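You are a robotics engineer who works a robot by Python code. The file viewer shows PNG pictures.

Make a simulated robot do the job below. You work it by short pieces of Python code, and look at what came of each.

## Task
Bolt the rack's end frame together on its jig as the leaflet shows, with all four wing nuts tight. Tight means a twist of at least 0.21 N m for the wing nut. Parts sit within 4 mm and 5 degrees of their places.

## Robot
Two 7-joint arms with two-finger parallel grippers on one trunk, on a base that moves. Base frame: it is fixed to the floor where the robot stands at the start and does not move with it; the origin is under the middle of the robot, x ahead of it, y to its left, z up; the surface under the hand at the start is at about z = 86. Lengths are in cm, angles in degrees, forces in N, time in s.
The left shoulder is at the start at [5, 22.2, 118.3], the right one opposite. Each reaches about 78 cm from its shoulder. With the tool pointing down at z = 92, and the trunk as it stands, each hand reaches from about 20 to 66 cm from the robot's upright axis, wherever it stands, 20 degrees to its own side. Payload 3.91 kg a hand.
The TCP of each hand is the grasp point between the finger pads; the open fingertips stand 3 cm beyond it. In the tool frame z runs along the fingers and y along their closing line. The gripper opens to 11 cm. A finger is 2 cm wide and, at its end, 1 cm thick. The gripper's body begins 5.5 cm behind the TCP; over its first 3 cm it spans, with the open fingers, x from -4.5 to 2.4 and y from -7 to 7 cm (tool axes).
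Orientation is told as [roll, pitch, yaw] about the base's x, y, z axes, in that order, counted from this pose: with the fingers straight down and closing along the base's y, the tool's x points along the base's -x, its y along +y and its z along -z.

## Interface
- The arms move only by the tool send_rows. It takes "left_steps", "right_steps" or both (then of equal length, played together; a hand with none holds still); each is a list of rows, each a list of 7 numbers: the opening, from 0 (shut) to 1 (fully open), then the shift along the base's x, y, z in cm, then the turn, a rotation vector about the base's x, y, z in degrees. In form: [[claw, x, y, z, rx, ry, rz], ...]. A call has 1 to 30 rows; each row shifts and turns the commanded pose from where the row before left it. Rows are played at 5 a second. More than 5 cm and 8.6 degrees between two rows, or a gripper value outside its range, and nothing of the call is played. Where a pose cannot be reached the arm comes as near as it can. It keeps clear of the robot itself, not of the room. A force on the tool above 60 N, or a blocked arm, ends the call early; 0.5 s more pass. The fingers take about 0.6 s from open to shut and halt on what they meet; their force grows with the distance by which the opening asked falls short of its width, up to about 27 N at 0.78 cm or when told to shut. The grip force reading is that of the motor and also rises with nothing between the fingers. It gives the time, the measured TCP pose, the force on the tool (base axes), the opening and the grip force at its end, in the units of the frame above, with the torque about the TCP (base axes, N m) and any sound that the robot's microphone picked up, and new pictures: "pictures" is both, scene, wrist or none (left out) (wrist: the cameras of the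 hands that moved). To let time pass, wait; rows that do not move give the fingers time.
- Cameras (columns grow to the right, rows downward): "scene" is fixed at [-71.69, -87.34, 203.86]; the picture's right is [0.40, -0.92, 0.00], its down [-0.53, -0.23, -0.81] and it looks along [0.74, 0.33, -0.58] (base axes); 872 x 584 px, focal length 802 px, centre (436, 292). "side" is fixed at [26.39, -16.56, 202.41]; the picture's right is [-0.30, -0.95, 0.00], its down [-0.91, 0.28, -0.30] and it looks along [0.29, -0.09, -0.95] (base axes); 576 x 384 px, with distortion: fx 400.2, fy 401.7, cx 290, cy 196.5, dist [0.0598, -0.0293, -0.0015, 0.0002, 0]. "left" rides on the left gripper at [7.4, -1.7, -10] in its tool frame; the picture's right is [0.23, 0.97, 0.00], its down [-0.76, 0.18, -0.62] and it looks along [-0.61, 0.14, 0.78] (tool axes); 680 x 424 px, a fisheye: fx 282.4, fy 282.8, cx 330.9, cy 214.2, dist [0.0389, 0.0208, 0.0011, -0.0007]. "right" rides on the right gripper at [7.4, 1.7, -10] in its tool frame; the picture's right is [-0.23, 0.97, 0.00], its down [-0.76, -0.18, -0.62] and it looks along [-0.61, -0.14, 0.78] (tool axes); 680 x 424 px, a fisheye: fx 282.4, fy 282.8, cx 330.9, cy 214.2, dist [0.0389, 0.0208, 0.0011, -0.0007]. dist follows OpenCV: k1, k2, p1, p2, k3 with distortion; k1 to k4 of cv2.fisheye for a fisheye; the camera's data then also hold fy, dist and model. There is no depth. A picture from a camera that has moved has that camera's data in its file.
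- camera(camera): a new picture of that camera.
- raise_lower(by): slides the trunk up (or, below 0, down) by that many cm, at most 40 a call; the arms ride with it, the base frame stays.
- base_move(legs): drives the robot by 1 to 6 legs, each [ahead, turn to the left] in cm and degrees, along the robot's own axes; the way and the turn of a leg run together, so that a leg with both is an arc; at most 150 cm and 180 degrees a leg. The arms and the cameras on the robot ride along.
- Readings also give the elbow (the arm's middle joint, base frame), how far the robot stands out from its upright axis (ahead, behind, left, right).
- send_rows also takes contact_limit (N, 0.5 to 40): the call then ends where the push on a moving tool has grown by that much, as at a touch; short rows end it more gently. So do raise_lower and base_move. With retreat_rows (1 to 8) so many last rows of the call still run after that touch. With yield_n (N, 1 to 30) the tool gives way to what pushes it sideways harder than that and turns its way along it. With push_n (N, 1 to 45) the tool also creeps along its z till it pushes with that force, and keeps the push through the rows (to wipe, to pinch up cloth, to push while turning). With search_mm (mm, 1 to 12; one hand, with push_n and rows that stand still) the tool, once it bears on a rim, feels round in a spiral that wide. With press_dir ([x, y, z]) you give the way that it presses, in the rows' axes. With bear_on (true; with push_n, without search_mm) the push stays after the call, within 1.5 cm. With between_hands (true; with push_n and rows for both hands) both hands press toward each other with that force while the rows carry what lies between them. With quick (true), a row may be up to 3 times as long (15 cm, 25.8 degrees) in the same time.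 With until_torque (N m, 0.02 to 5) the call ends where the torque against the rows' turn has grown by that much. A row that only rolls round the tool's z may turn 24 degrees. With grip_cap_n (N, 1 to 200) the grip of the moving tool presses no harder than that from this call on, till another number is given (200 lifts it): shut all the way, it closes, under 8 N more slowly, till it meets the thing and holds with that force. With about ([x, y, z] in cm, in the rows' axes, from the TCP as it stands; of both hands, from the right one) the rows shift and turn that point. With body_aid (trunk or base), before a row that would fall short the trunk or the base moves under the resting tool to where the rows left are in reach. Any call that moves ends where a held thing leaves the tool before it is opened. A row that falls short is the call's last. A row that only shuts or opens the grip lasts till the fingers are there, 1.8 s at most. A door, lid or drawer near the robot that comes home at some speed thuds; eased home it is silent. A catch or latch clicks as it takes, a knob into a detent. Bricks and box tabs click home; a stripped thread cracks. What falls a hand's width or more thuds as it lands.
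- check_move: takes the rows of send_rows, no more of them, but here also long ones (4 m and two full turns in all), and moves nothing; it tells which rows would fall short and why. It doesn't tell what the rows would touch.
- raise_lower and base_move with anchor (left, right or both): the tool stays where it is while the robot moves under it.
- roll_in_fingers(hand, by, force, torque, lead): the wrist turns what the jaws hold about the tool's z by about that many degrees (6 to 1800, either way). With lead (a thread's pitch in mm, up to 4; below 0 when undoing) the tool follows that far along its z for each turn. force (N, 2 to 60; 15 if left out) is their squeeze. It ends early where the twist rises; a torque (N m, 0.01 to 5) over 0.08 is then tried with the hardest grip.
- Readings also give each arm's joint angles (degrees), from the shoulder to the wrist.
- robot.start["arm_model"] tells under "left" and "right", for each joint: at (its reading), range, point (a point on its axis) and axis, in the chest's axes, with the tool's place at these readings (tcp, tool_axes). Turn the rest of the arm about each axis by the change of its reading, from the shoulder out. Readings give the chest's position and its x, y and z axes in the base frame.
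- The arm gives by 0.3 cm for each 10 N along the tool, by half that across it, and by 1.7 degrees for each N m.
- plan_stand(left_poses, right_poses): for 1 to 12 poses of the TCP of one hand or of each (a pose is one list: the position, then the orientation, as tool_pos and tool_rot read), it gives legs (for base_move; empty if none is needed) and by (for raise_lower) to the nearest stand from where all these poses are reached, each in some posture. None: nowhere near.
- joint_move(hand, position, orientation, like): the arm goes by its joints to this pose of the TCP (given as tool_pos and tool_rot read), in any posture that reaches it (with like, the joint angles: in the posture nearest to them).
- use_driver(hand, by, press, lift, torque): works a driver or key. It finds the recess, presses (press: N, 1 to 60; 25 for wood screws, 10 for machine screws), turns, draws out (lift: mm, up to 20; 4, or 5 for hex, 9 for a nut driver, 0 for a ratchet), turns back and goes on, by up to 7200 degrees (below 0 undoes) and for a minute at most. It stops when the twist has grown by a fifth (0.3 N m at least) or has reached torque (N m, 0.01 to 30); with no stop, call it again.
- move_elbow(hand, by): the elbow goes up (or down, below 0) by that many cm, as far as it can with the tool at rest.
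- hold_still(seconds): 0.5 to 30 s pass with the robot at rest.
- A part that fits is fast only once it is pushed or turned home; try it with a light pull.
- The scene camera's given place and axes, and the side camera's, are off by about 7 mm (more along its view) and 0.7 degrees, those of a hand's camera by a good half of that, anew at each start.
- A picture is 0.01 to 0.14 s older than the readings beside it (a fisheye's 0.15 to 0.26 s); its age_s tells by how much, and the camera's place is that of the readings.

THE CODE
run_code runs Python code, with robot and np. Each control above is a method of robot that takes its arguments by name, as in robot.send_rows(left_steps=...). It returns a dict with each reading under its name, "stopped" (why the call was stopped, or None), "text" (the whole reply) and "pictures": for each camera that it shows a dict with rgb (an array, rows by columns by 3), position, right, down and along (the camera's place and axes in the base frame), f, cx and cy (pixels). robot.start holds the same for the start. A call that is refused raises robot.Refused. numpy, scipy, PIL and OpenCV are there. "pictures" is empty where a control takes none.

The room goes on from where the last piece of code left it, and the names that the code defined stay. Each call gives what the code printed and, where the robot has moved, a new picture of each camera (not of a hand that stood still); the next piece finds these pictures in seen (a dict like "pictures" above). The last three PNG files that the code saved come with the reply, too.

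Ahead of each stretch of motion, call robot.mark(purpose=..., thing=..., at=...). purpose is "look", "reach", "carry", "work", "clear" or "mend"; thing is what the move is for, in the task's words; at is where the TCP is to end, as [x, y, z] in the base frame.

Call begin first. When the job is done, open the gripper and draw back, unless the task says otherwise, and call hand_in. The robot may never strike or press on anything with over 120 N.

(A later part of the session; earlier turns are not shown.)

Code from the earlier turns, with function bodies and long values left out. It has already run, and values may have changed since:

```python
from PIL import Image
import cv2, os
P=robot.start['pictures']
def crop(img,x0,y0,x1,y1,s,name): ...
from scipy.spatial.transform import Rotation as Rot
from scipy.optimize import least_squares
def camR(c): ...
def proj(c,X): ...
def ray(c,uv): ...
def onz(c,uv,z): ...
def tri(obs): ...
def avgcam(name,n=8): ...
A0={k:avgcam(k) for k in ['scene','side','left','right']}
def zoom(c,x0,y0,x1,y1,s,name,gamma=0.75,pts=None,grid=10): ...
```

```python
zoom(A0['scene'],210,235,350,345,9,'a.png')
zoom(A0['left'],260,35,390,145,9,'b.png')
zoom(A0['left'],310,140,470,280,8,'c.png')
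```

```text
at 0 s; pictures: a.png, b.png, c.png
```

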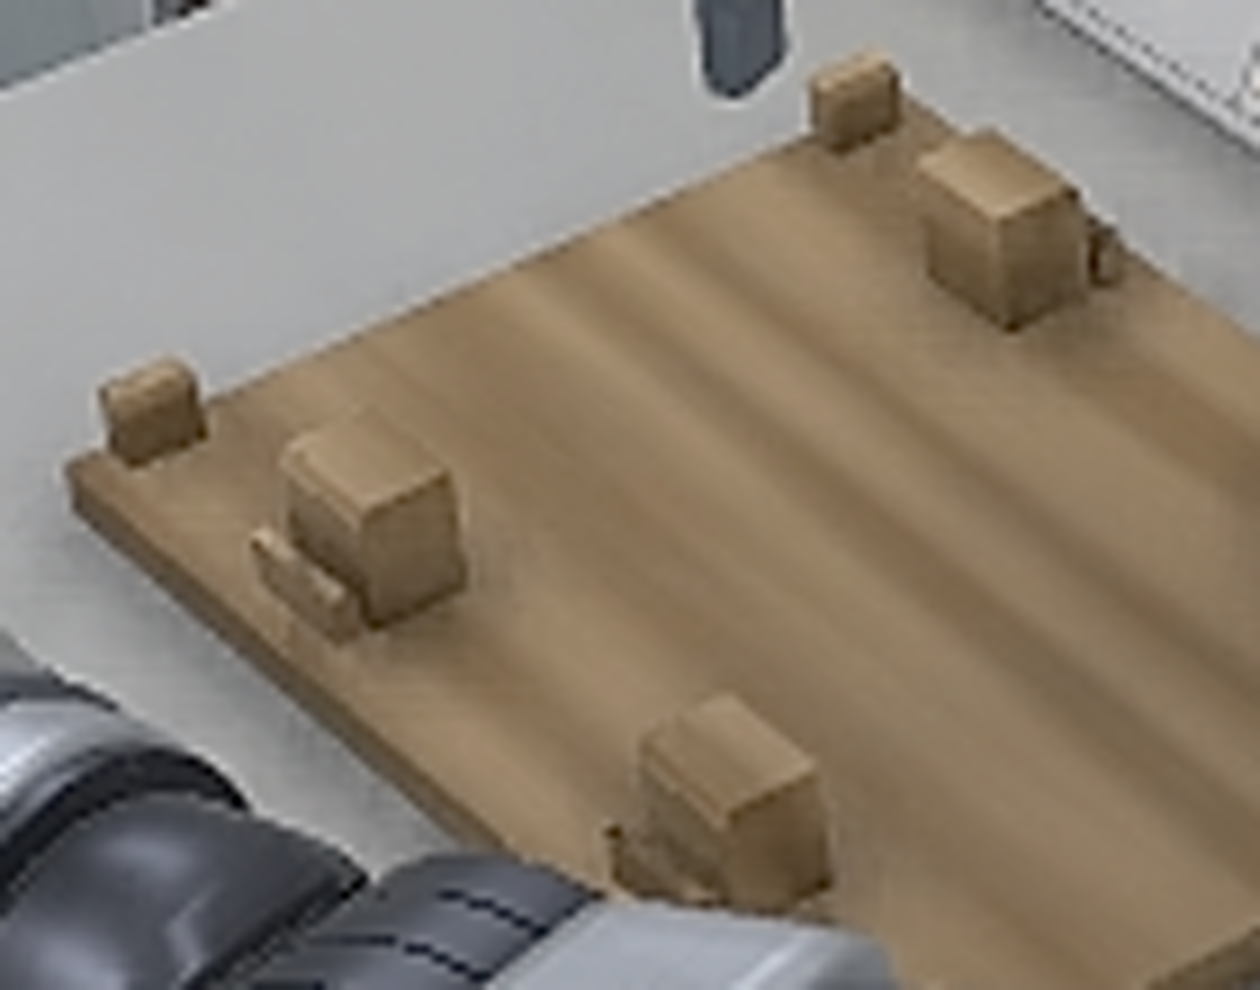

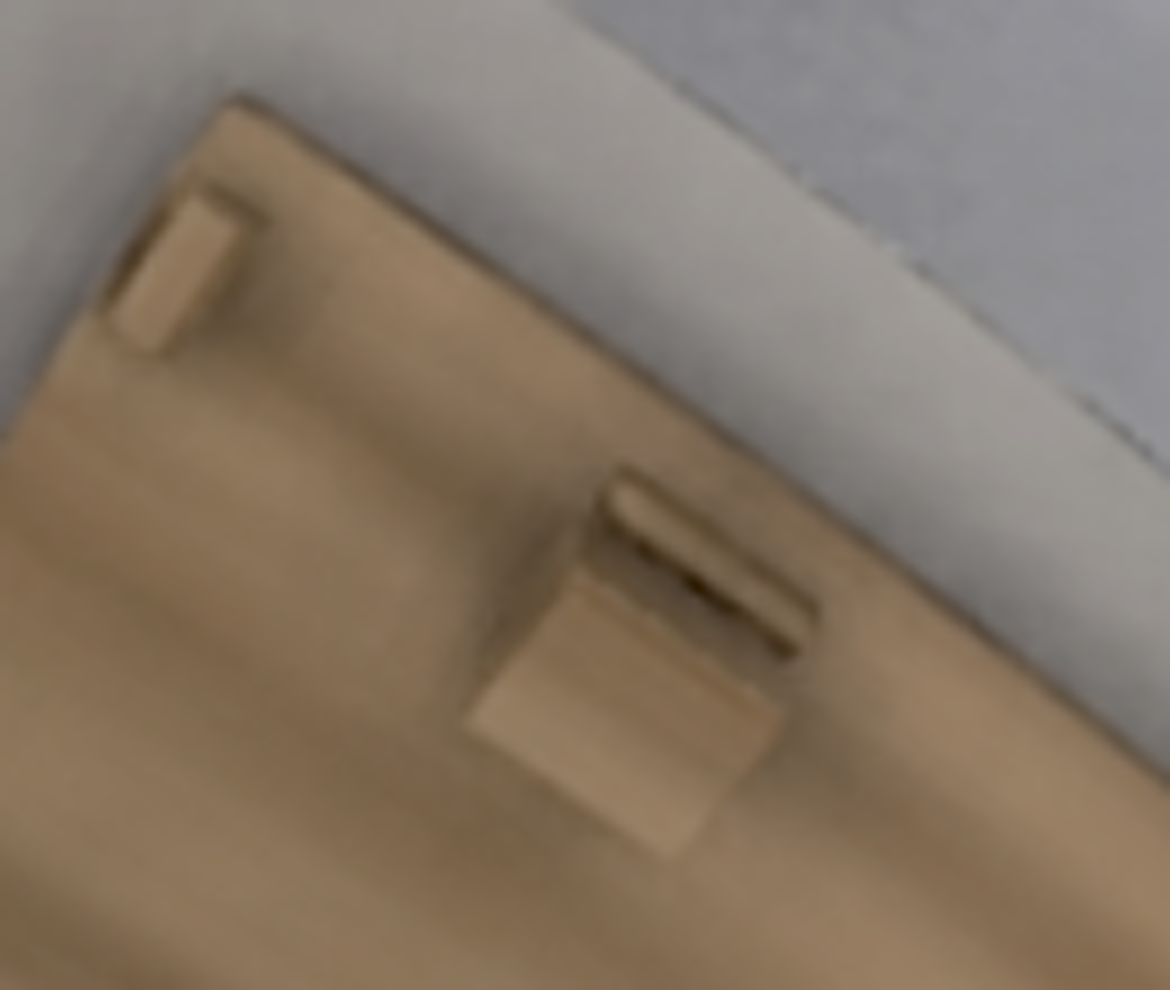

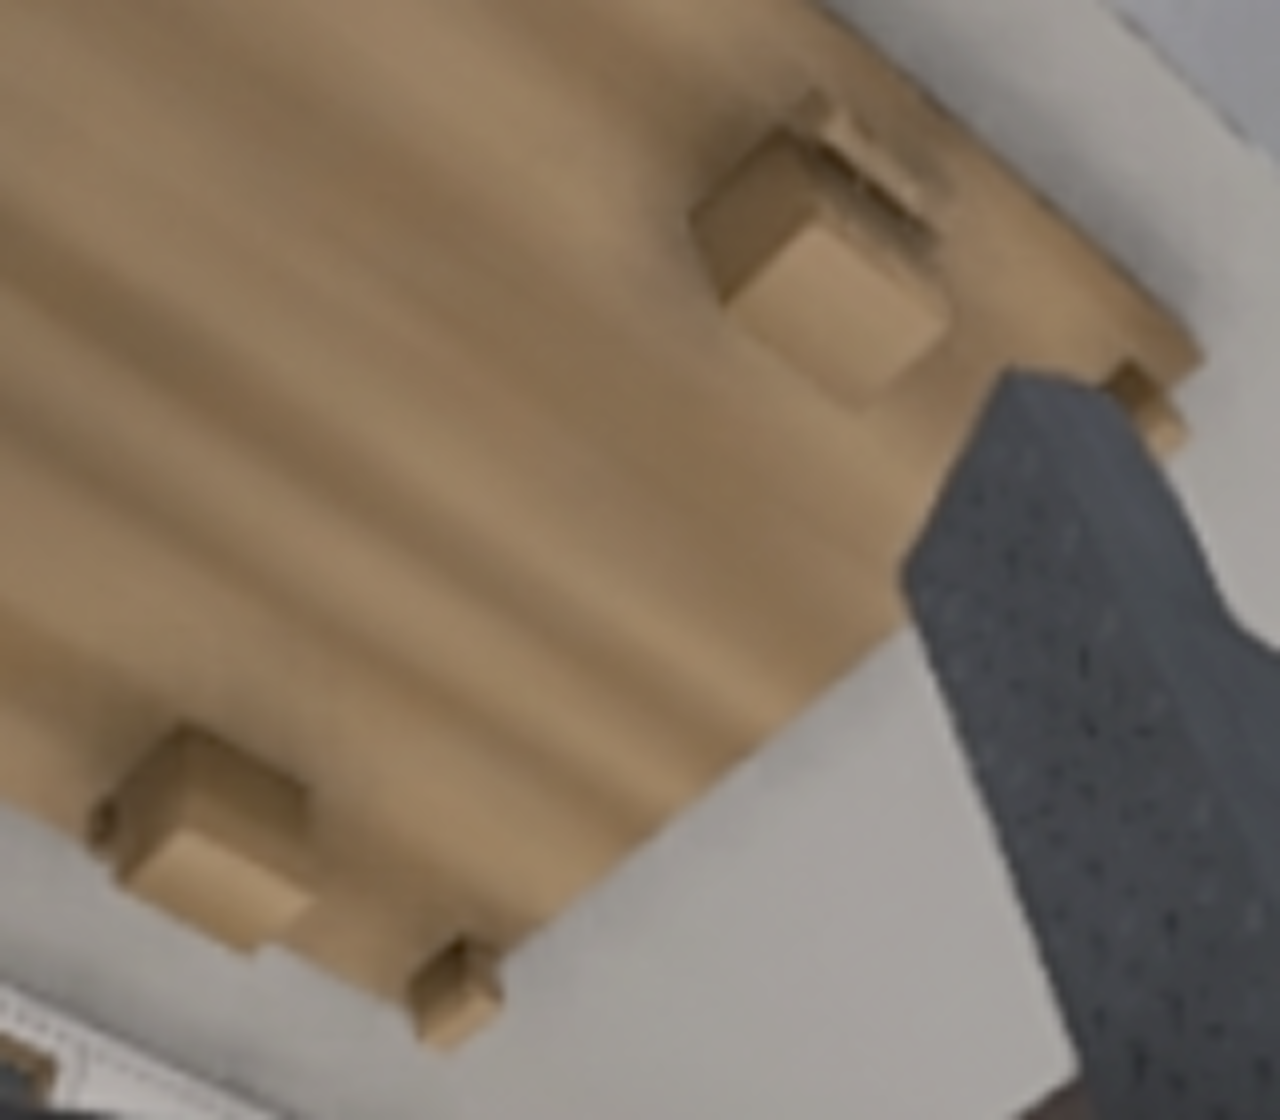

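```python
zoom(A0['right'],450,90,660,280,6,'a.png')
zoom(A0['side'],100,170,270,305,7,'b.png')
zoom(A0['left'],210,160,330,285,8,'c.png')
```

```text
at 0 s; pictures: a.png, b.png, c.png
```

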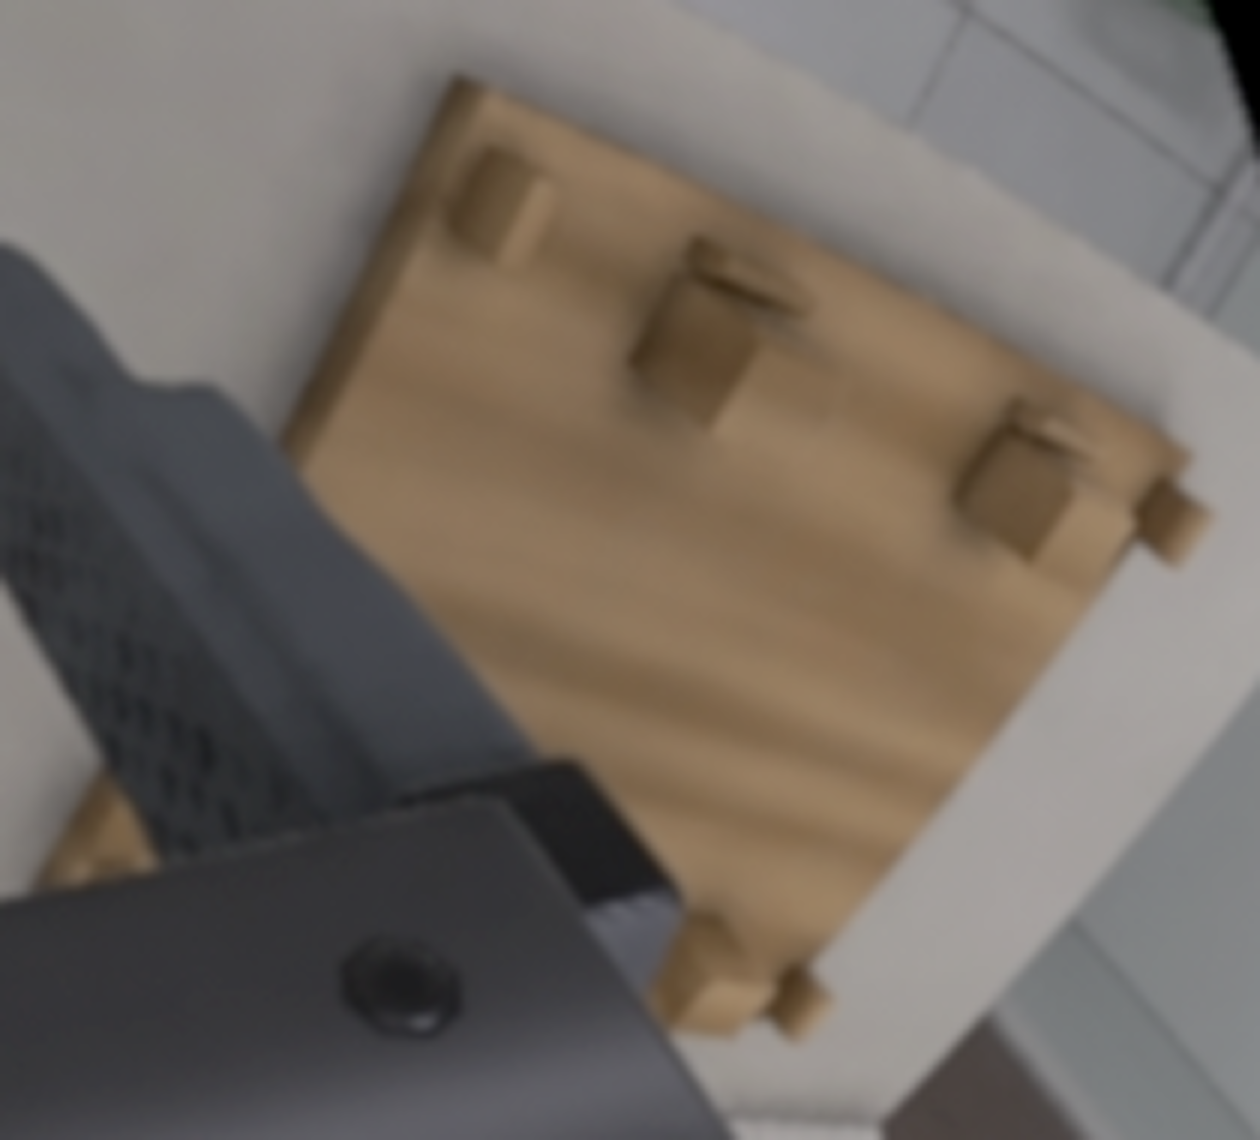

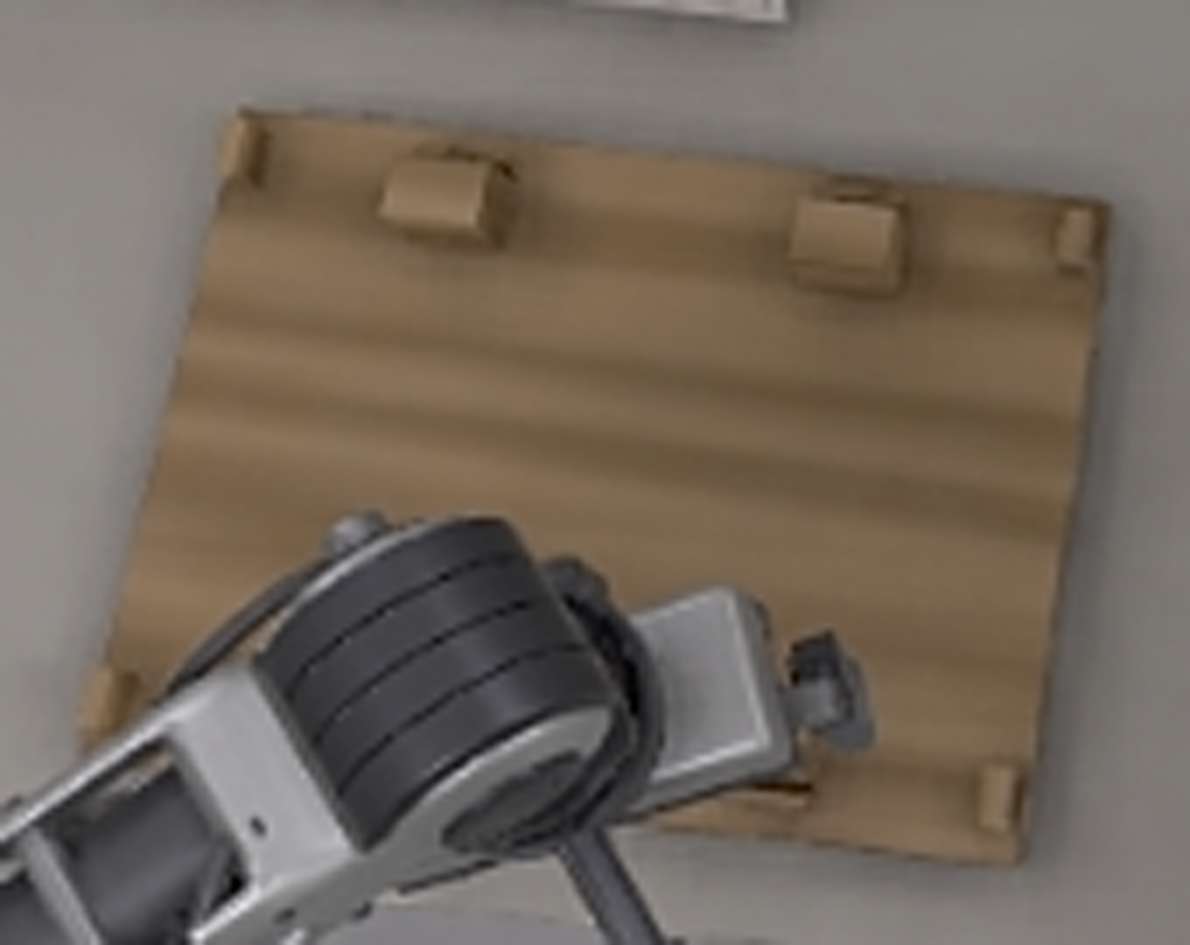

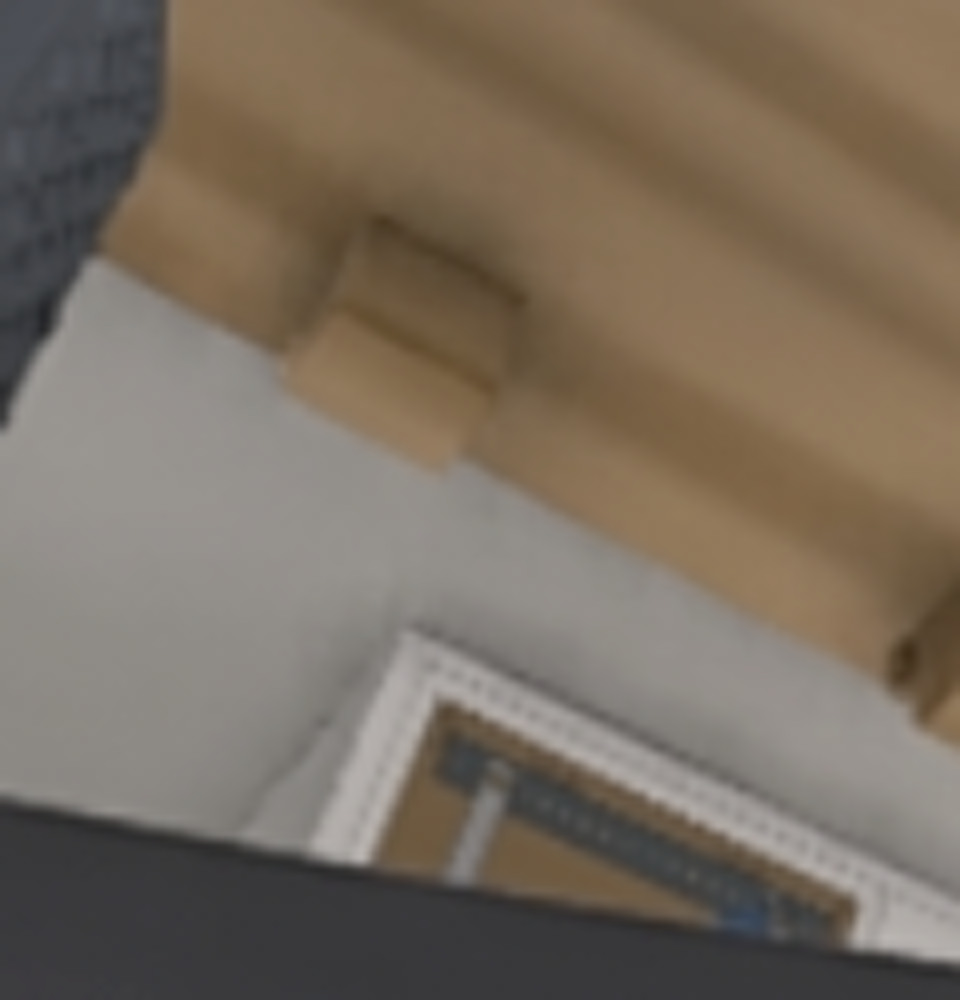

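```python
VIEWS={k+'0':dict(A0[k],cam=k) for k in A0}
for k in ['left','right']:
    VIEWS[k+'0']['tcp']=np.array(robot.start[k+'_tool_pos']); VIEWS[k+'0']['rpy']=np.array(robot.start[k+'_tool_rot'])
OBS=[]
def add(view,x0,y0,s,d):
    for n,(u,v) in d.items(): OBS.append((view,n,np.array([x0+u/s,y0+v/s])))
add('scene0',385,270,5,dict(F_lb=(547,82),F_lf=(492,113),F_rb=(1120,428),F_rf=(1066,463),F_rbot=(1057,533),
  N_lb=(443,141),N_lf=(387,173),N_lbot=(388,243),N_rb=(1016,503),N_rf=(960,540),N_rbot=(951,609),
  sFL=(594,112),sFR=(1008,367),sNL=(488,171),sNR=(903,437),A_l=(535,374),A_r=(877,578),B_l=(513,436),B_r=(832,732),D_r=(641,732),
  T_nr=(724,882),T_fr=(1190,537),T_nl=(37,372),n1=(398,303),n3=(427,435),n4=(1047,590)))
add('side0',265,125,7,dict(F_lb=(257,98),F_rb=(1043,175),F_rf=(1040,245),F_rbot=(1018,284),N_lb=(241,245),N_rb=(1037,322),N_rf=(1035,398),N_lbot=(232,353),
  A_l=(505,432),A_r=(974,471),B_l=(587,548),B_r=(1044,644),D_l=(168,686),D_r=(923,764),T_nl=(98,750),T_nr=(1095,856),T_fr=(1100,200),
  n1=(322,435),n2=(257,518),n3=(483,574),n4=(1067,355),sFR=(940,187),sNR=(935,338),sFL=(362,128),sNL=(348,280)))
add('left0',0,20,5,dict(D_r=(180,147),D_l=(849,540),B_l=(397,506),A_r=(106,434),A_l=(490,636),T_nl=(958,497),n3=(518,515),n2=(723,673),n1=(648,720),
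  N_lbot=(728,826),N_lf=(682,884),N_lb=(670,945),N_rf=(42,487),N_rb=(46,560),F_lf=(657,988),F_rf=(52,622),F_rb=(55,686),sNL=(553,884),sNR=(90,591),sFL=(538,992),sFR=(100,719)))
add('right0',170,140,5,dict(T_nr=(60,80),T_nl=(1354,277),D_l=(1257,354),B_l=(705,488),B_r=(137,327),A_l=(785,568),n3=(832,443),n2=(1097,510)))
# jig
add('scene0',210,235,9,dict(J_nl=(66,465),bNL_fr=(449,470),bNL_nr=(366,516),bNL_frb=(466,587),bNL_nrb=(374,627),bNR_fr=(817,767),bNR_nr=(729,820),bNR_fl=(728,692),bNR_frb=(831,883),
  bFL_nl=(919,163),bFL_nr=(1000,218),bFL_fr=(1077,187),bFL_nrb=(1012,330)))
add('left0',260,35,9,dict(J_nr=(233,103),bNR_fr=(464,721),bNR_fl=(670,862),bNR_nr=(576,572)))
add('left0',310,140,8,dict(J_nl=(1205,360),bNL_fr=(724,304),bNL_nr=(813,220),bNL_frb=(690,220),bNL_nrb=(783,128),bFL_nl=(318,900),bFL_nr=(182,828),bFL_fr=(117,884),bFL_nrb=(190,724)))
add('left0',210,160,8,dict(bFR_nr=(335,308),bFR_nl=(497,395),bFR_nrb=(378,217),bFR_nlb=(524,299)))
add('right0',450,90,6,dict(J_nr=(484,85),J_nl=(1193,455),bNR_fr=(712,427),bNR_nr=(760,345),bNR_frb=(632,362),bNL_fr=(1034,560),bNL_nr=(1074,487),bNL_frb=(955,500)))
add('side0',100,170,7,dict(J_nr=(1022,863),J_fr=(1112,203),J_fl=(243,108),bFL_nl=(380,212),bFL_nr=(478,226),bFL_nrb=(497,246),bFR_nl=(790,256),bFR_nr=(890,268),bFR_nrb=(900,294)))
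add('scene0',205,230,6,dict(bFR_nl=(886,313)))
def corrected(v,p):
    c=dict(v); R=camR(v)
    Rn=Rot.from_rotvec(np.radians(p[3:6])).as_matrix()@R
    c['position']=v['position']+R.T@p[:3]; c['right'],c['down'],c['along']=Rn
    return c
CAMS=['scene','side','left','right']
def BA(OBS,extra=None,sig={'scene':0.4,'side':0.4,'left':0.6,'right':0.6},verbose=True):
    names=sorted({n for _,n,_ in OBS if sum(1 for o in OBS if o[1]==n)>1})
    X0=np.array([tri([(VIEWS[v],uv) for v,m,uv in OBS if m==n])[0] for n in names])
    byv={}
    for v,n,uv in OBS:
        if n in names: byv.setdefault(v,[]).append((names.index(n),uv))
    def f(x):
        r=[];X=x[24:].reshape(-1,3)
        for v,l in byv.items():
            k=CAMS.index(VIEWS[v]['cam']); c=corrected(VIEWS[v],x[6*k:6*k+6])
            r.append(((proj(c,X[[i for i,_ in l]])-np.array([u for _,u in l]))/sig[CAMS[k]]).ravel())
        for k in range(4):
            s=np.array([.4,.4,.7,.45,.45,.45]) if k<2 else np.array([.22,.22,.3,.25,.25,.25])
            r.append(x[6*k:6*k+6]/s)
        if extra: r.append(np.array(extra(dict(zip(names,X)))))
        return np.concatenate(r)
    s=least_squares(f,np.r_[np.zeros(24),X0.ravel()],loss='soft_l1',f_scale=1.5)
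    CP={CAMS[k]:s.x[6*k:6*k+6] for k in range(4)}; X=dict(zip(names,s.x[24:].reshape(-1,3)))
    if verbose:
        for k in CP: print(k,np.round(CP[k],2))
        for n in names: print(n,np.round(X[n],2),[ (v,np.round(proj(corrected(VIEWS[v],CP[VIEWS[v]['cam']]),X[n])[0]-uv,1).tolist()) for v,m,uv in OBS if m==n])
    return CP,X
def extra(X):
    r=[]
    for g in (['F_lb','F_lf','F_rb','F_rf','N_lb','N_lf','N_rb','N_rf'],['T_nr','T_nl','T_fr'],['J_nl','J_nr'],['bNL_fr','bNR_fr','bNR_fl','bFL_nl','bFL_nr','bFR_nl','bFR_nr'],['D_l','D_r'],['n1','n2','n3','n4']):
        z=np.array([X[n][2] for n in g]); r+=list((z-z.mean())/0.05)
    return r
CP,X=BA(OBS,extra)
```

```text
scene [-0.    0.03  0.13  0.61  0.27  0.33]
side [ 0.22 -0.09 -0.83 -0.04 -0.26 -0.11]
left [-0.02 -0.14 -0.   -0.07  0.09 -0.12]
right [0.13 0.08 0.05 0.27 0.14 0.14]
A_l [ 59.63 -42.84  87.53] [('scene0', [-0.0, 0.7]), ('side0', [0.0, 0.2]), ('left0', [-0.5, 1.1]), ('right0', [0.4, 0.3])]
A_r [ 51.56 -61.04  89.09] [('scene0', [-0.1, 0.0]), ('side0', [0.2, -0.0]), ('left0', [0.1, 0.1])]
B_l [ 53.23 -44.07  89.53] [('scene0', [-0.4, 0.1]), ('side0', [0.2, -0.2]), ('left0', [0.2, 0.2]), ('right0', [-0.3, 0.1])]
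B_r [ 43.94 -61.63  87.35] [('scene0', [-0.1, -0.0]), ('side0', [0.3, -0.2]), ('right0', [0.2, -0.2])]
D_l [ 53.29 -25.49  87.59] [('side0', [0.2, -0.2]), ('left0', [0.2, 0.0]), ('right0', [0.1, -0.2])]
D_r [ 40.58 -54.64  87.59] [('scene0', [-0.0, -0.1]), ('side0', [0.1, 0.0]), ('left0', [0.1, -0.0])]
F_lb [ 76.61 -36.85  90.89] [('scene0', [-0.0, 0.1]), ('side0', [-0.0, -0.1])]
F_lf [ 73.08 -35.38  90.89] [('scene0', [-0.1, 0.3]), ('left0', [-0.2, 0.7])]
F_rb [ 62.93 -68.24  90.89] [('scene0', [-0.0, 0.1]), ('side0', [-0.2, -0.4]), ('left0', [-0.1, -0.5])]
F_rbot [ 59.47 -66.86  87.21] [('scene0', [0.0, -0.0]), ('side0', [-0.0, 0.0])]
F_rf [ 59.77 -66.75  90.89] [('scene0', [0.1, 0.1]), ('side0', [-0.3, 0.2]), ('left0', [-0.2, 0.3])]
J_nl [53.13 27.19 87.36] [('scene0', [-0.1, 0.0]), ('left0', [-0.3, 0.1]), ('right0', [0.0, -0.1])]
J_nr [37.66 -7.71 87.36] [('left0', [-0.3, -0.2]), ('right0', [-0.1, 0.2]), ('side0', [-0.4, 0.1])]
N_lb [ 70.23 -34.03  90.88] [('scene0', [-0.0, -0.1]), ('side0', [-0.1, -0.1]), ('left0', [-0.2, -0.3])]
N_lbot [ 66.94 -32.74  86.81] [('scene0', [0.2, -0.3]), ('side0', [0.2, 0.2]), ('left0', [0.5, -0.3])]
N_lf [ 66.88 -32.61  90.89] [('scene0', [0.1, -0.1]), ('left0', [0.2, -0.3])]
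N_rb [ 56.56 -65.41  90.87] [('scene0', [-0.0, -0.3]), ('side0', [0.1, -0.0]), ('left0', [-0.1, -0.3])]
N_rf [ 53.3  -63.94  90.89] [('scene0', [0.1, -0.1]), ('side0', [0.1, 0.3]), ('left0', [0.2, 0.3])]
T_fr [ 62.24 -72.08  86.65] [('scene0', [0.1, -0.1]), ('side0', [-0.1, 0.2])]
T_nl [ 51.67 -21.83  86.64] [('scene0', [-0.0, 0.3]), ('side0', [0.1, 0.1]), ('left0', [-0.2, 0.4]), ('right0', [0.4, 0.1])]
T_nr [ 35.05 -60.11  86.65] [('scene0', [0.0, 0.0]), ('side0', [-0.5, -0.1]), ('right0', [-0.5, -0.1])]
bFL_fr [71.07  5.3  91.57] [('scene0', [-0.0, 0.1]), ('left0', [-0.1, 0.1])]
bFL_nl [70.41 10.06 91.63] [('scene0', [-0.2, -0.4]), ('left0', [-0.4, -0.1]), ('side0', [0.1, 0.1])]
bFL_nr [68.72  6.37 91.65] [('scene0', [0.0, 0.2]), ('left0', [0.1, -0.2]), ('side0', [-0.1, -0.2])]
bFL_nrb [69.11  6.64 87.57] [('scene0', [-0.1, 0.0]), ('left0', [-0.2, 0.0]), ('side0', [-0.0, -0.0])]
bFR_nl [63.42 -5.53 91.64] [('left0', [0.1, 0.5]), ('side0', [0.1, 0.5]), ('scene0', [0.1, -0.1])]
bFR_nr [61.83 -9.26 91.64] [('left0', [-0.4, 0.0]), ('side0', [-0.3, 0.1])]
bFR_nrb [61.83 -9.11 87.98] [('left0', [-0.4, -0.3]), ('side0', [-0.4, -0.1])]
bNL_fr [52.43 13.55 91.65] [('scene0', [-0.0, 0.2]), ('left0', [0.1, 0.0]), ('right0', [-0.1, 0.3])]
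bNL_frb [52.64 13.7  87.76] [('scene0', [0.1, -0.3]), ('left0', [0.2, -0.1]), ('right0', [-0.3, -0.3])]
bNL_nr [50.31 14.76 91.25] [('scene0', [-0.0, 0.0]), ('left0', [0.2, -0.3]), ('right0', [-0.1, 0.6])]
bNL_nrb [50.09 14.89 87.71] [('scene0', [0.1, -0.0]), ('left0', [0.2, -0.1])]
bNR_fl [47.29  1.6  91.66] [('scene0', [0.3, 0.2]), ('left0', [0.4, 0.1])]
bNR_fr [45.65 -2.03 91.65] [('scene0', [0.2, 0.0]), ('left0', [0.4, -0.4]), ('right0', [-0.0, 0.4])]
bNR_frb [45.74 -1.88 87.84] [('scene0', [-0.1, -0.2]), ('right0', [-0.3, -0.1])]
bNR_nr [43.19 -0.92 91.43] [('scene0', [-0.0, -0.2]), ('left0', [-0.3, 0.7]), ('right0', [0.1, -1.8])]
n1 [ 61.98 -35.23  87.56] [('scene0', [0.0, 0.0]), ('side0', [0.1, -0.1]), ('left0', [0.3, -0.2])]
n2 [ 59.27 -31.38  87.55] [('side0', [0.2, -0.2]), ('left0', [0.1, -0.5]), ('right0', [0.3, 0.2])]
n3 [ 53.95 -39.89  87.56] [('scene0', [-0.1, 0.1]), ('side0', [0.3, -0.2]), ('left0', [0.2, -0.2]), ('right0', [0.1, 0.1])]
n4 [ 55.55 -67.44  87.54] [('scene0', [0.1, -0.3]), ('side0', [0.1, 0.3])]
sFL [ 73.08 -40.45  92.55] [('scene0', [-0.0, 0.1]), ('side0', [0.1, 0.1]), ('left0', [0.1, 0.5])]
sFR [ 63.12 -63.11  92.43] [('scene0', [0.1, -0.0]), ('side0', [-0.2, -0.0]), ('left0', [-0.1, -0.2])]
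sNL [ 66.65 -37.62  92.68] [('scene0', [-0.1, 0.0]), ('side0', [-0.0, -0.2]), ('left0', [-0.1, -0.2])]
sNR [ 56.76 -60.31  92.5 ] [('scene0', [0.1, -0.1]), ('side0', [-0.1, 0.0]), ('left0', [-0.0, -0.2])]
at 0 s; pictures: none, as the robot has not moved
```

```python
C={k:corrected(VIEWS[k+'0'],CP[k]) for k in CAMS}
for a,b in [('F_lb','F_rb'),('N_lb','N_rb'),('J_nl','J_nr'),('T_nl','T_nr'),('bNL_fr','bNR_fr'),('bFL_nl','bFR_nr'),('A_l','A_r'),('B_l','B_r'),('D_l','D_r'),('sFL','sFR'),('sNL','sNR')]:
    d=X[a]-X[b]; print(a,b,round(np.linalg.norm(d),2),round(-np.degrees(np.arctan2(d[0],d[1])),2),round(np.degrees(np.arcsin(d[2]/np.linalg.norm(d))),1))
TH=-23.65
def Rz(a): 
    return Rot.from_euler('z',a,degrees=True).as_matrix()
RB=Rz(TH)
def b2w(p): return np.array(p,float)@RB.T
def w2b(p): return np.array(p,float)@RB
def ortho(c,u0,u1,v0,v1,z,s,name=None,gamma=0.75,grid=5,pts=None):
    us=u1-(np.arange(int((u1-u0)*s))+.5)/s; vs=v1-(np.arange(int((v1-v0)*s))+.5)/s
    V,U=np.meshgrid(vs,us); Pw=b2w(np.stack([U,V,np.full_like(U,z)],-1).reshape(-1,3))
    uv=proj(c,Pw).reshape(U.shape+(2,)).astype(np.float32)-0.5
    im=cv2.remap(c['rgb'],uv[...,0],uv[...,1],cv2.INTER_CUBIC)
    im=((im/255.)**gamma*255).astype(np.uint8)
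    if grid:
        for u in np.arange(np.ceil(u0/grid)*grid,u1,grid):
            for v in np.arange(np.ceil(v0/grid)*grid,v1,grid):
                cv2.drawMarker(im,(int((v1-v)*s),int((u1-u)*s)),(0,255,0),cv2.MARKER_CROSS,5,1)
            cv2.putText(im,'%g'%u,(2,int((u1-u)*s)+4),0,0.4,(255,255,0),1)
        for v in np.arange(np.ceil(v0/grid)*grid,v1,grid): cv2.putText(im,'%g'%v,(int((v1-v)*s)-8,12),0,0.4,(255,255,0),1)
    if pts is not None:
        for p in pts: cv2.circle(im,(int(round((v1-p[1])*s)),int(round((u1-p[0])*s))),2,(255,0,0),-1)
    if name: Image.fromarray(im).save(name)
    return im
for n in X: print(n,np.round(w2b(X[n]),2))
ortho(C['side'],15,100,-65,65,86,10,'a.png')
ortho(C['scene'],0,100,-85,65,86,9,'b.png')
# shelf front edge, bench edge
for nm,o in dict(shelf_yellow=[(C['scene'],np.array([326,24.])),(C['side'],np.array([101,100.]))]).items(): 
    x,e=tri(o); print(nm,np.round(w2b(x),1),e)
```

```text
F_lb F_rb 34.24 -23.55 -0.0
N_lb N_rb 34.23 -23.54 0.0
J_nl J_nr 38.17 -23.9 0.0
T_nl T_nr 41.74 -23.48 -0.0
bNL_fr bNR_fr 16.99 -23.52 0.0
bFL_nl bFR_nr 21.14 -23.96 -0.0
A_l A_r 19.97 -23.9 -4.5
B_l B_r 19.99 -27.88 6.3
D_l D_r 31.81 -23.55 0.0
sFL sFR 24.75 -23.74 0.3
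sNL sNR 24.75 -23.57 0.4
A_l [ 71.81 -15.32  87.53]
A_r [ 71.72 -35.23  89.09]
B_l [ 66.44 -19.01  89.53]
B_r [ 64.97 -38.83  87.35]
D_l [59.03 -1.97 87.59]
D_r [ 59.09 -33.78  87.59]
F_lb [84.96 -3.02 90.89]
F_lf [81.14 -3.09 90.89]
F_rb [ 85.02 -37.27  90.89]
F_rbot [ 81.3  -37.38  87.21]
F_rf [ 81.52 -37.17  90.89]
J_nl [37.76 46.22 87.36]
J_nr [37.59  8.05 87.36]
N_lb [77.99 -3.   90.88]
N_lbot [74.45 -3.14 86.81]
N_lf [74.34 -3.04 90.89]
N_rb [ 78.05 -37.23  90.87]
N_rf [ 74.48 -37.19  90.89]
T_fr [ 85.92 -41.06  86.65]
T_nl [56.09  0.73 86.64]
T_nr [ 56.22 -41.    86.65]
bFL_fr [62.97 33.37 91.57]
bFL_nl [60.46 37.46 91.63]
bFL_nr [60.39 33.41 91.65]
bFL_nrb [60.65 33.81 87.57]
bFR_nl [60.31 20.37 91.64]
bFR_nr [60.35 16.32 91.64]
bFR_nrb [60.3  16.46 87.98]
bNL_fr [42.59 33.44 91.65]
bNL_frb [42.72 33.67 87.76]
bNL_nr [40.16 33.7  91.25]
bNL_nrb [39.91 33.74 87.71]
bNR_fl [42.68 20.43 91.66]
bNR_fr [42.63 16.45 91.65]
bNR_frb [42.65 16.62 87.84]
bNR_nr [39.93 16.48 91.43]
n1 [70.91 -7.41 87.56]
n2 [66.88 -4.97 87.55]
n3 [ 65.43 -14.9   87.56]
n4 [ 77.94 -39.5   87.54]
sFL [83.17 -7.74 92.55]
sFR [ 83.13 -32.49  92.43]
sNL [76.15 -7.72 92.68]
sNR [ 76.18 -32.47  92.5 ]
shelf_yellow [ 59.4  24.3 152.3] [array([-7.3,  1.5]), array([ 6.7, -7.8])]
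at 0 s; pictures: a.png, b.png
```

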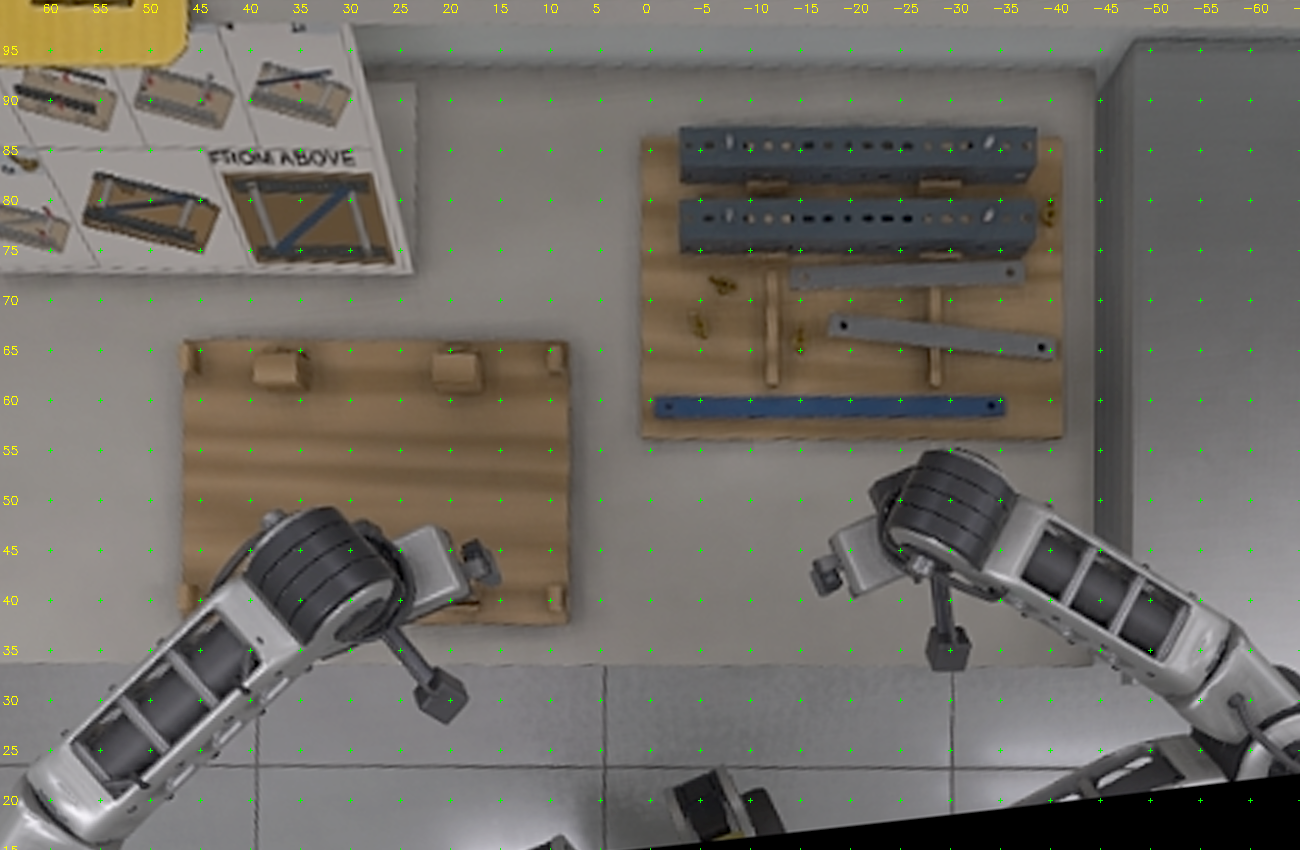

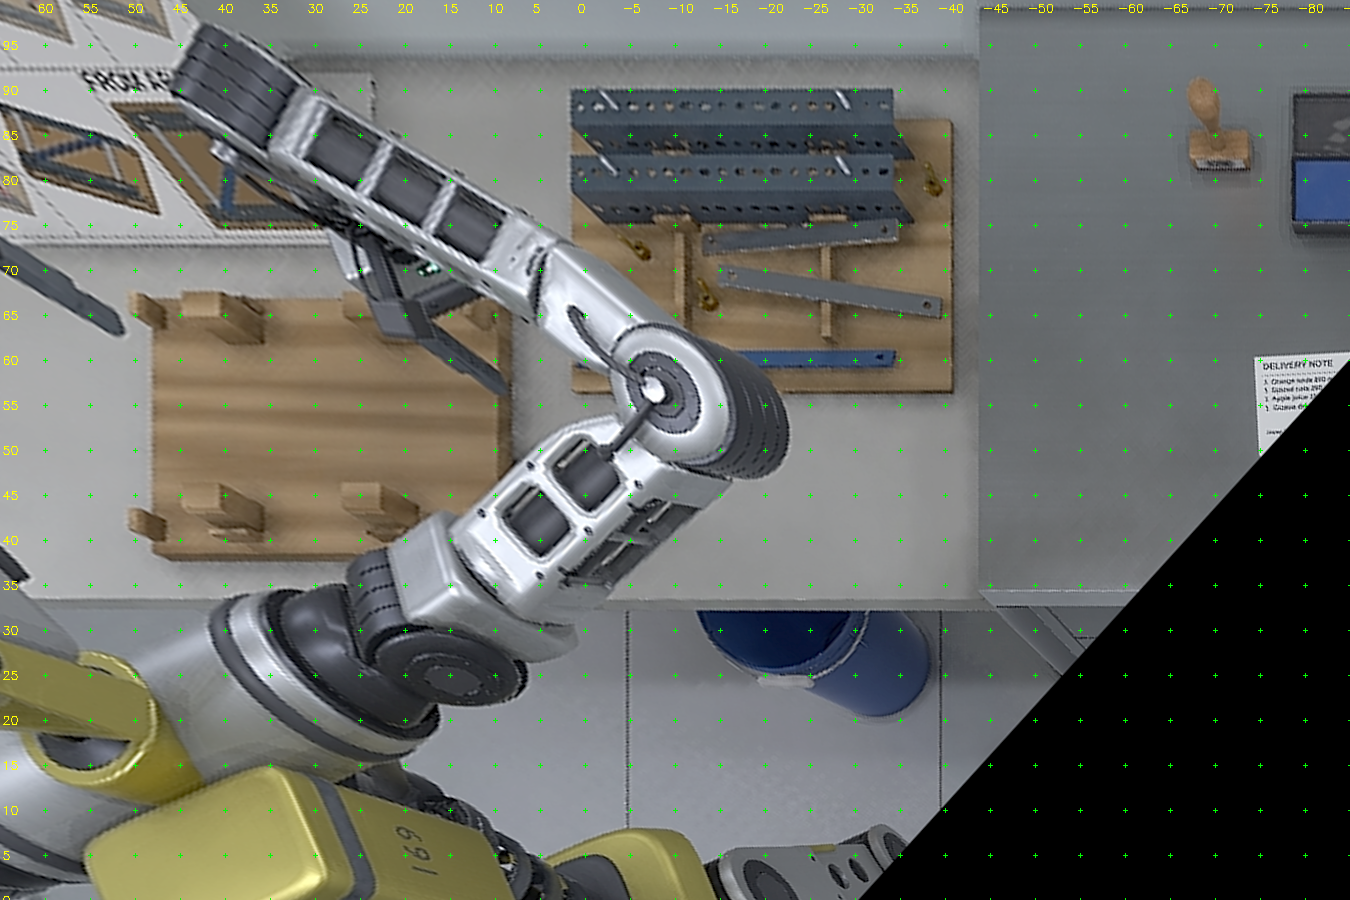

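```python
zoom(A0['scene'],0,330,480,584,2.6,'a.png')
zoom(A0['scene'],280,0,872,290,2.2,'b.png')
zoom(A0['side'],0,0,576,384,2.2,'c.png')
```

```text
at 0 s; pictures: a.png, b.png, c.png
```

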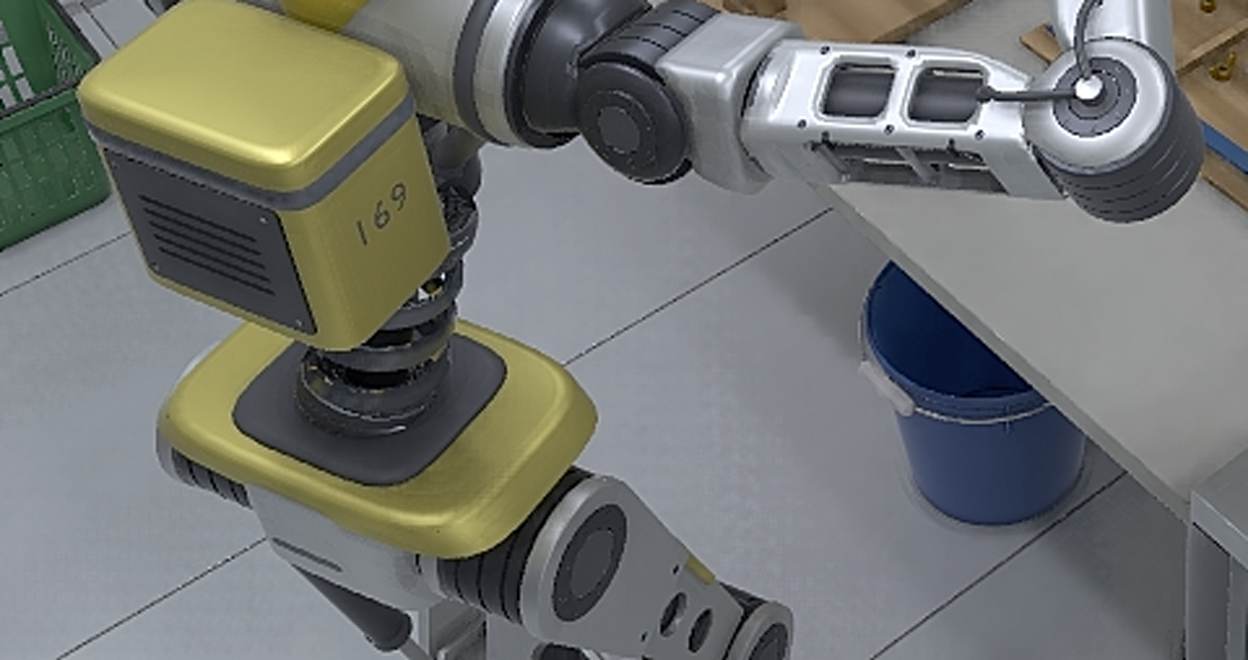

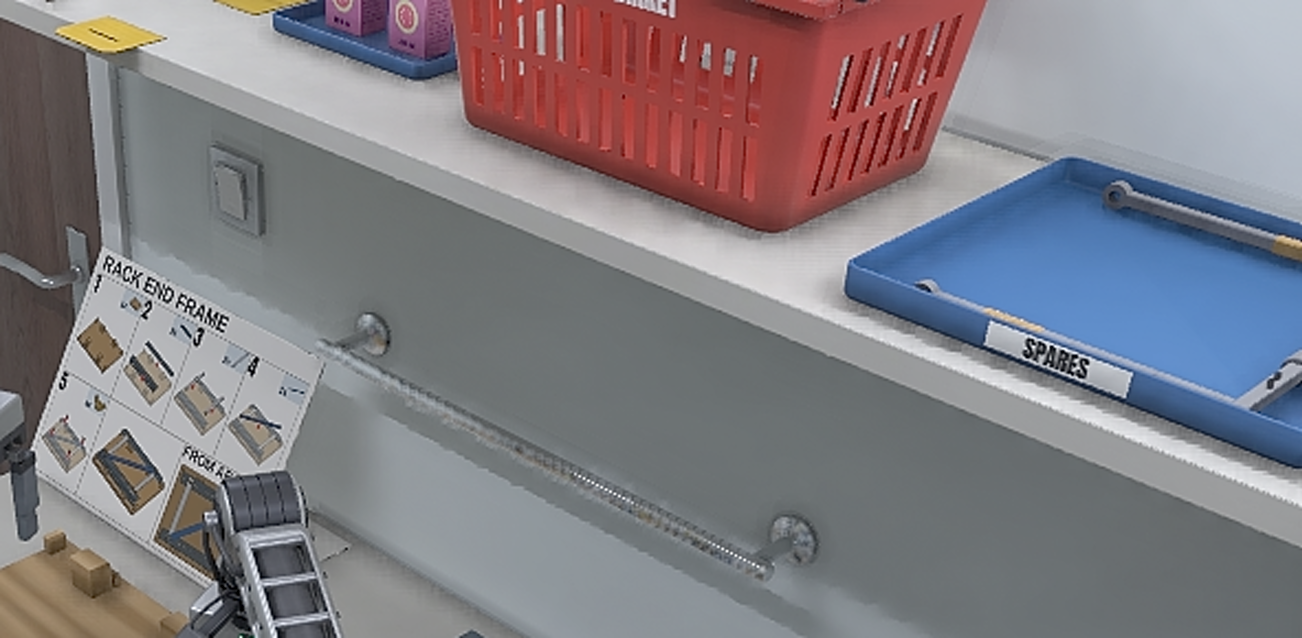

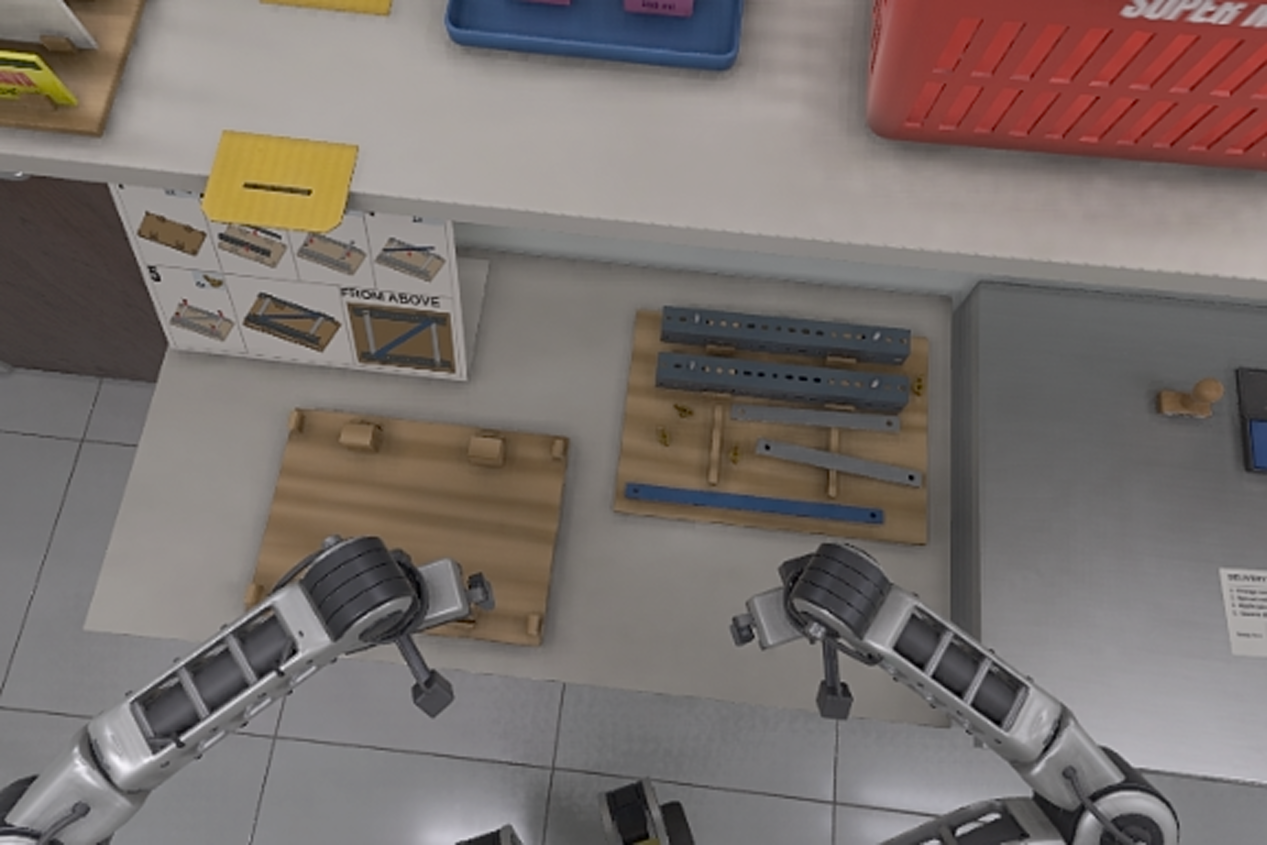

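```python
def line_from(views):
    # line along v in bench frame : solve u,z
    A=[];b=[]
    for c,uv in views:
        d=w2b(ray(c,uv)); p=w2b(c['position'])
        A.append([d[2],-d[0]]); b.append(d[2]*p[0]-d[0]*p[2])
    return np.linalg.lstsq(np.array(A),np.array(b),rcond=None)[0]
print('shelf lower front edge',line_from([(C['scene'],np.array([280+1302/2.2,538/2.2])),(C['scene'],np.array([280+600/2.2,250/2.2])),(C['side'],np.array([1267/2.2,307/2.2])),(C['side'],np.array([600/2.2,240/2.2]))]))
print('bucket bottom',w2b(onz(C['scene'],(995/2.6,330+460/2.6),0)), w2b(onz(C['scene'],(985/2.6,330+522/2.6),0)))
print('steel table corner', line_from([(C['scene'],np.array([668,358.])),(C['side'],np.array([977/2.2,283/2.2]))]))
print('steel',[np.round(w2b(onz(C['scene'],(1190/2.6,330+490/2.6),z)),1) for z in (88,90,92)],[np.round(w2b(onz(C['side'],(977/2.2,283/2.2),z)),1) for z in (88,90,92)])
print('pelvis corner',[np.round(onz(C['scene'],(597/2.6,330+415/2.6),z),1) for z in (70,75,80,85)])
print('knee',tri([(C['scene'],np.array([770/2.6,330+620/2.6])),(C['side'],np.array([655/2.2,810/2.2]))]))
print('rail',[np.round(w2b(onz(C['scene'],(280+765/2.2,570/2.2),z)),1) for z in (100,105,110,115)])
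def pose(u,v,z,yb): 
    p=b2w([u,v,z]); return [float(p[0]),float(p[1]),float(p[2]),0,0,float(((yb+TH)+180)%360-180)]
for lab,R_ in dict(all=[pose(83.2,-20.1,91,90),pose(83.2,-20.1,98,90),pose(61.5,26.9,92,-90),pose(41.5,26.9,92,90),pose(77.9,-39.5,90,0),pose(51.5,39.3,95,0),pose(61.5,39.3,96,0)],
   pick=[pose(83.2,-20.1,91,90),pose(83.2,-20.1,98,90),pose(77.9,-39.5,90,0),pose(61.5,26.9,92,-90),pose(41.5,26.9,92,90)]).items():
    r=robot.plan_stand(right_poses=R_); print(lab,r['text'])
```

```text
shelf lower front edge [ 58.31942648 154.01124676]
bucket bottom [67.27336957 22.98622283  0.        ] [6.06928900e+01 1.67918137e+01 2.84217094e-14]
steel table corner [92.20667056 92.31276544]
steel [array([ 33.2, -44.7,  88. ]), array([ 32.1, -45.8,  90. ]), array([ 31. , -46.9,  92. ])] [array([ 94.6, -47.4,  88. ]), array([ 93.5, -46.6,  90. ]), array([ 92.4, -45.9,  92. ])]
pelvis corner [array([12.8, -2.4, 70. ]), array([ 9.6, -5.6, 75. ]), array([ 6.5, -8.7, 80. ]), array([  3.3, -11.9,  85. ])]
knee (array([ 11.98266678, -16.13837832,  51.36892711]), [array([-3.5,  0.4]), array([ 1.3, -1.9])])
rail [array([106.3, -24.7, 100. ]), array([ 99.7, -28.8, 105. ]), array([ 93.1, -32.8, 110. ]), array([ 86.5, -36.9, 115. ])]
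all legs: [[0.0, -45.0], [21.21, 0.0], [0.0, 105.0]]
by: -20.0
pick legs: [[0.0, -56.3], [27.04, 0.0], [0.0, 116.3]]
by: -20.0
at 0 s; pictures: scene, side
```

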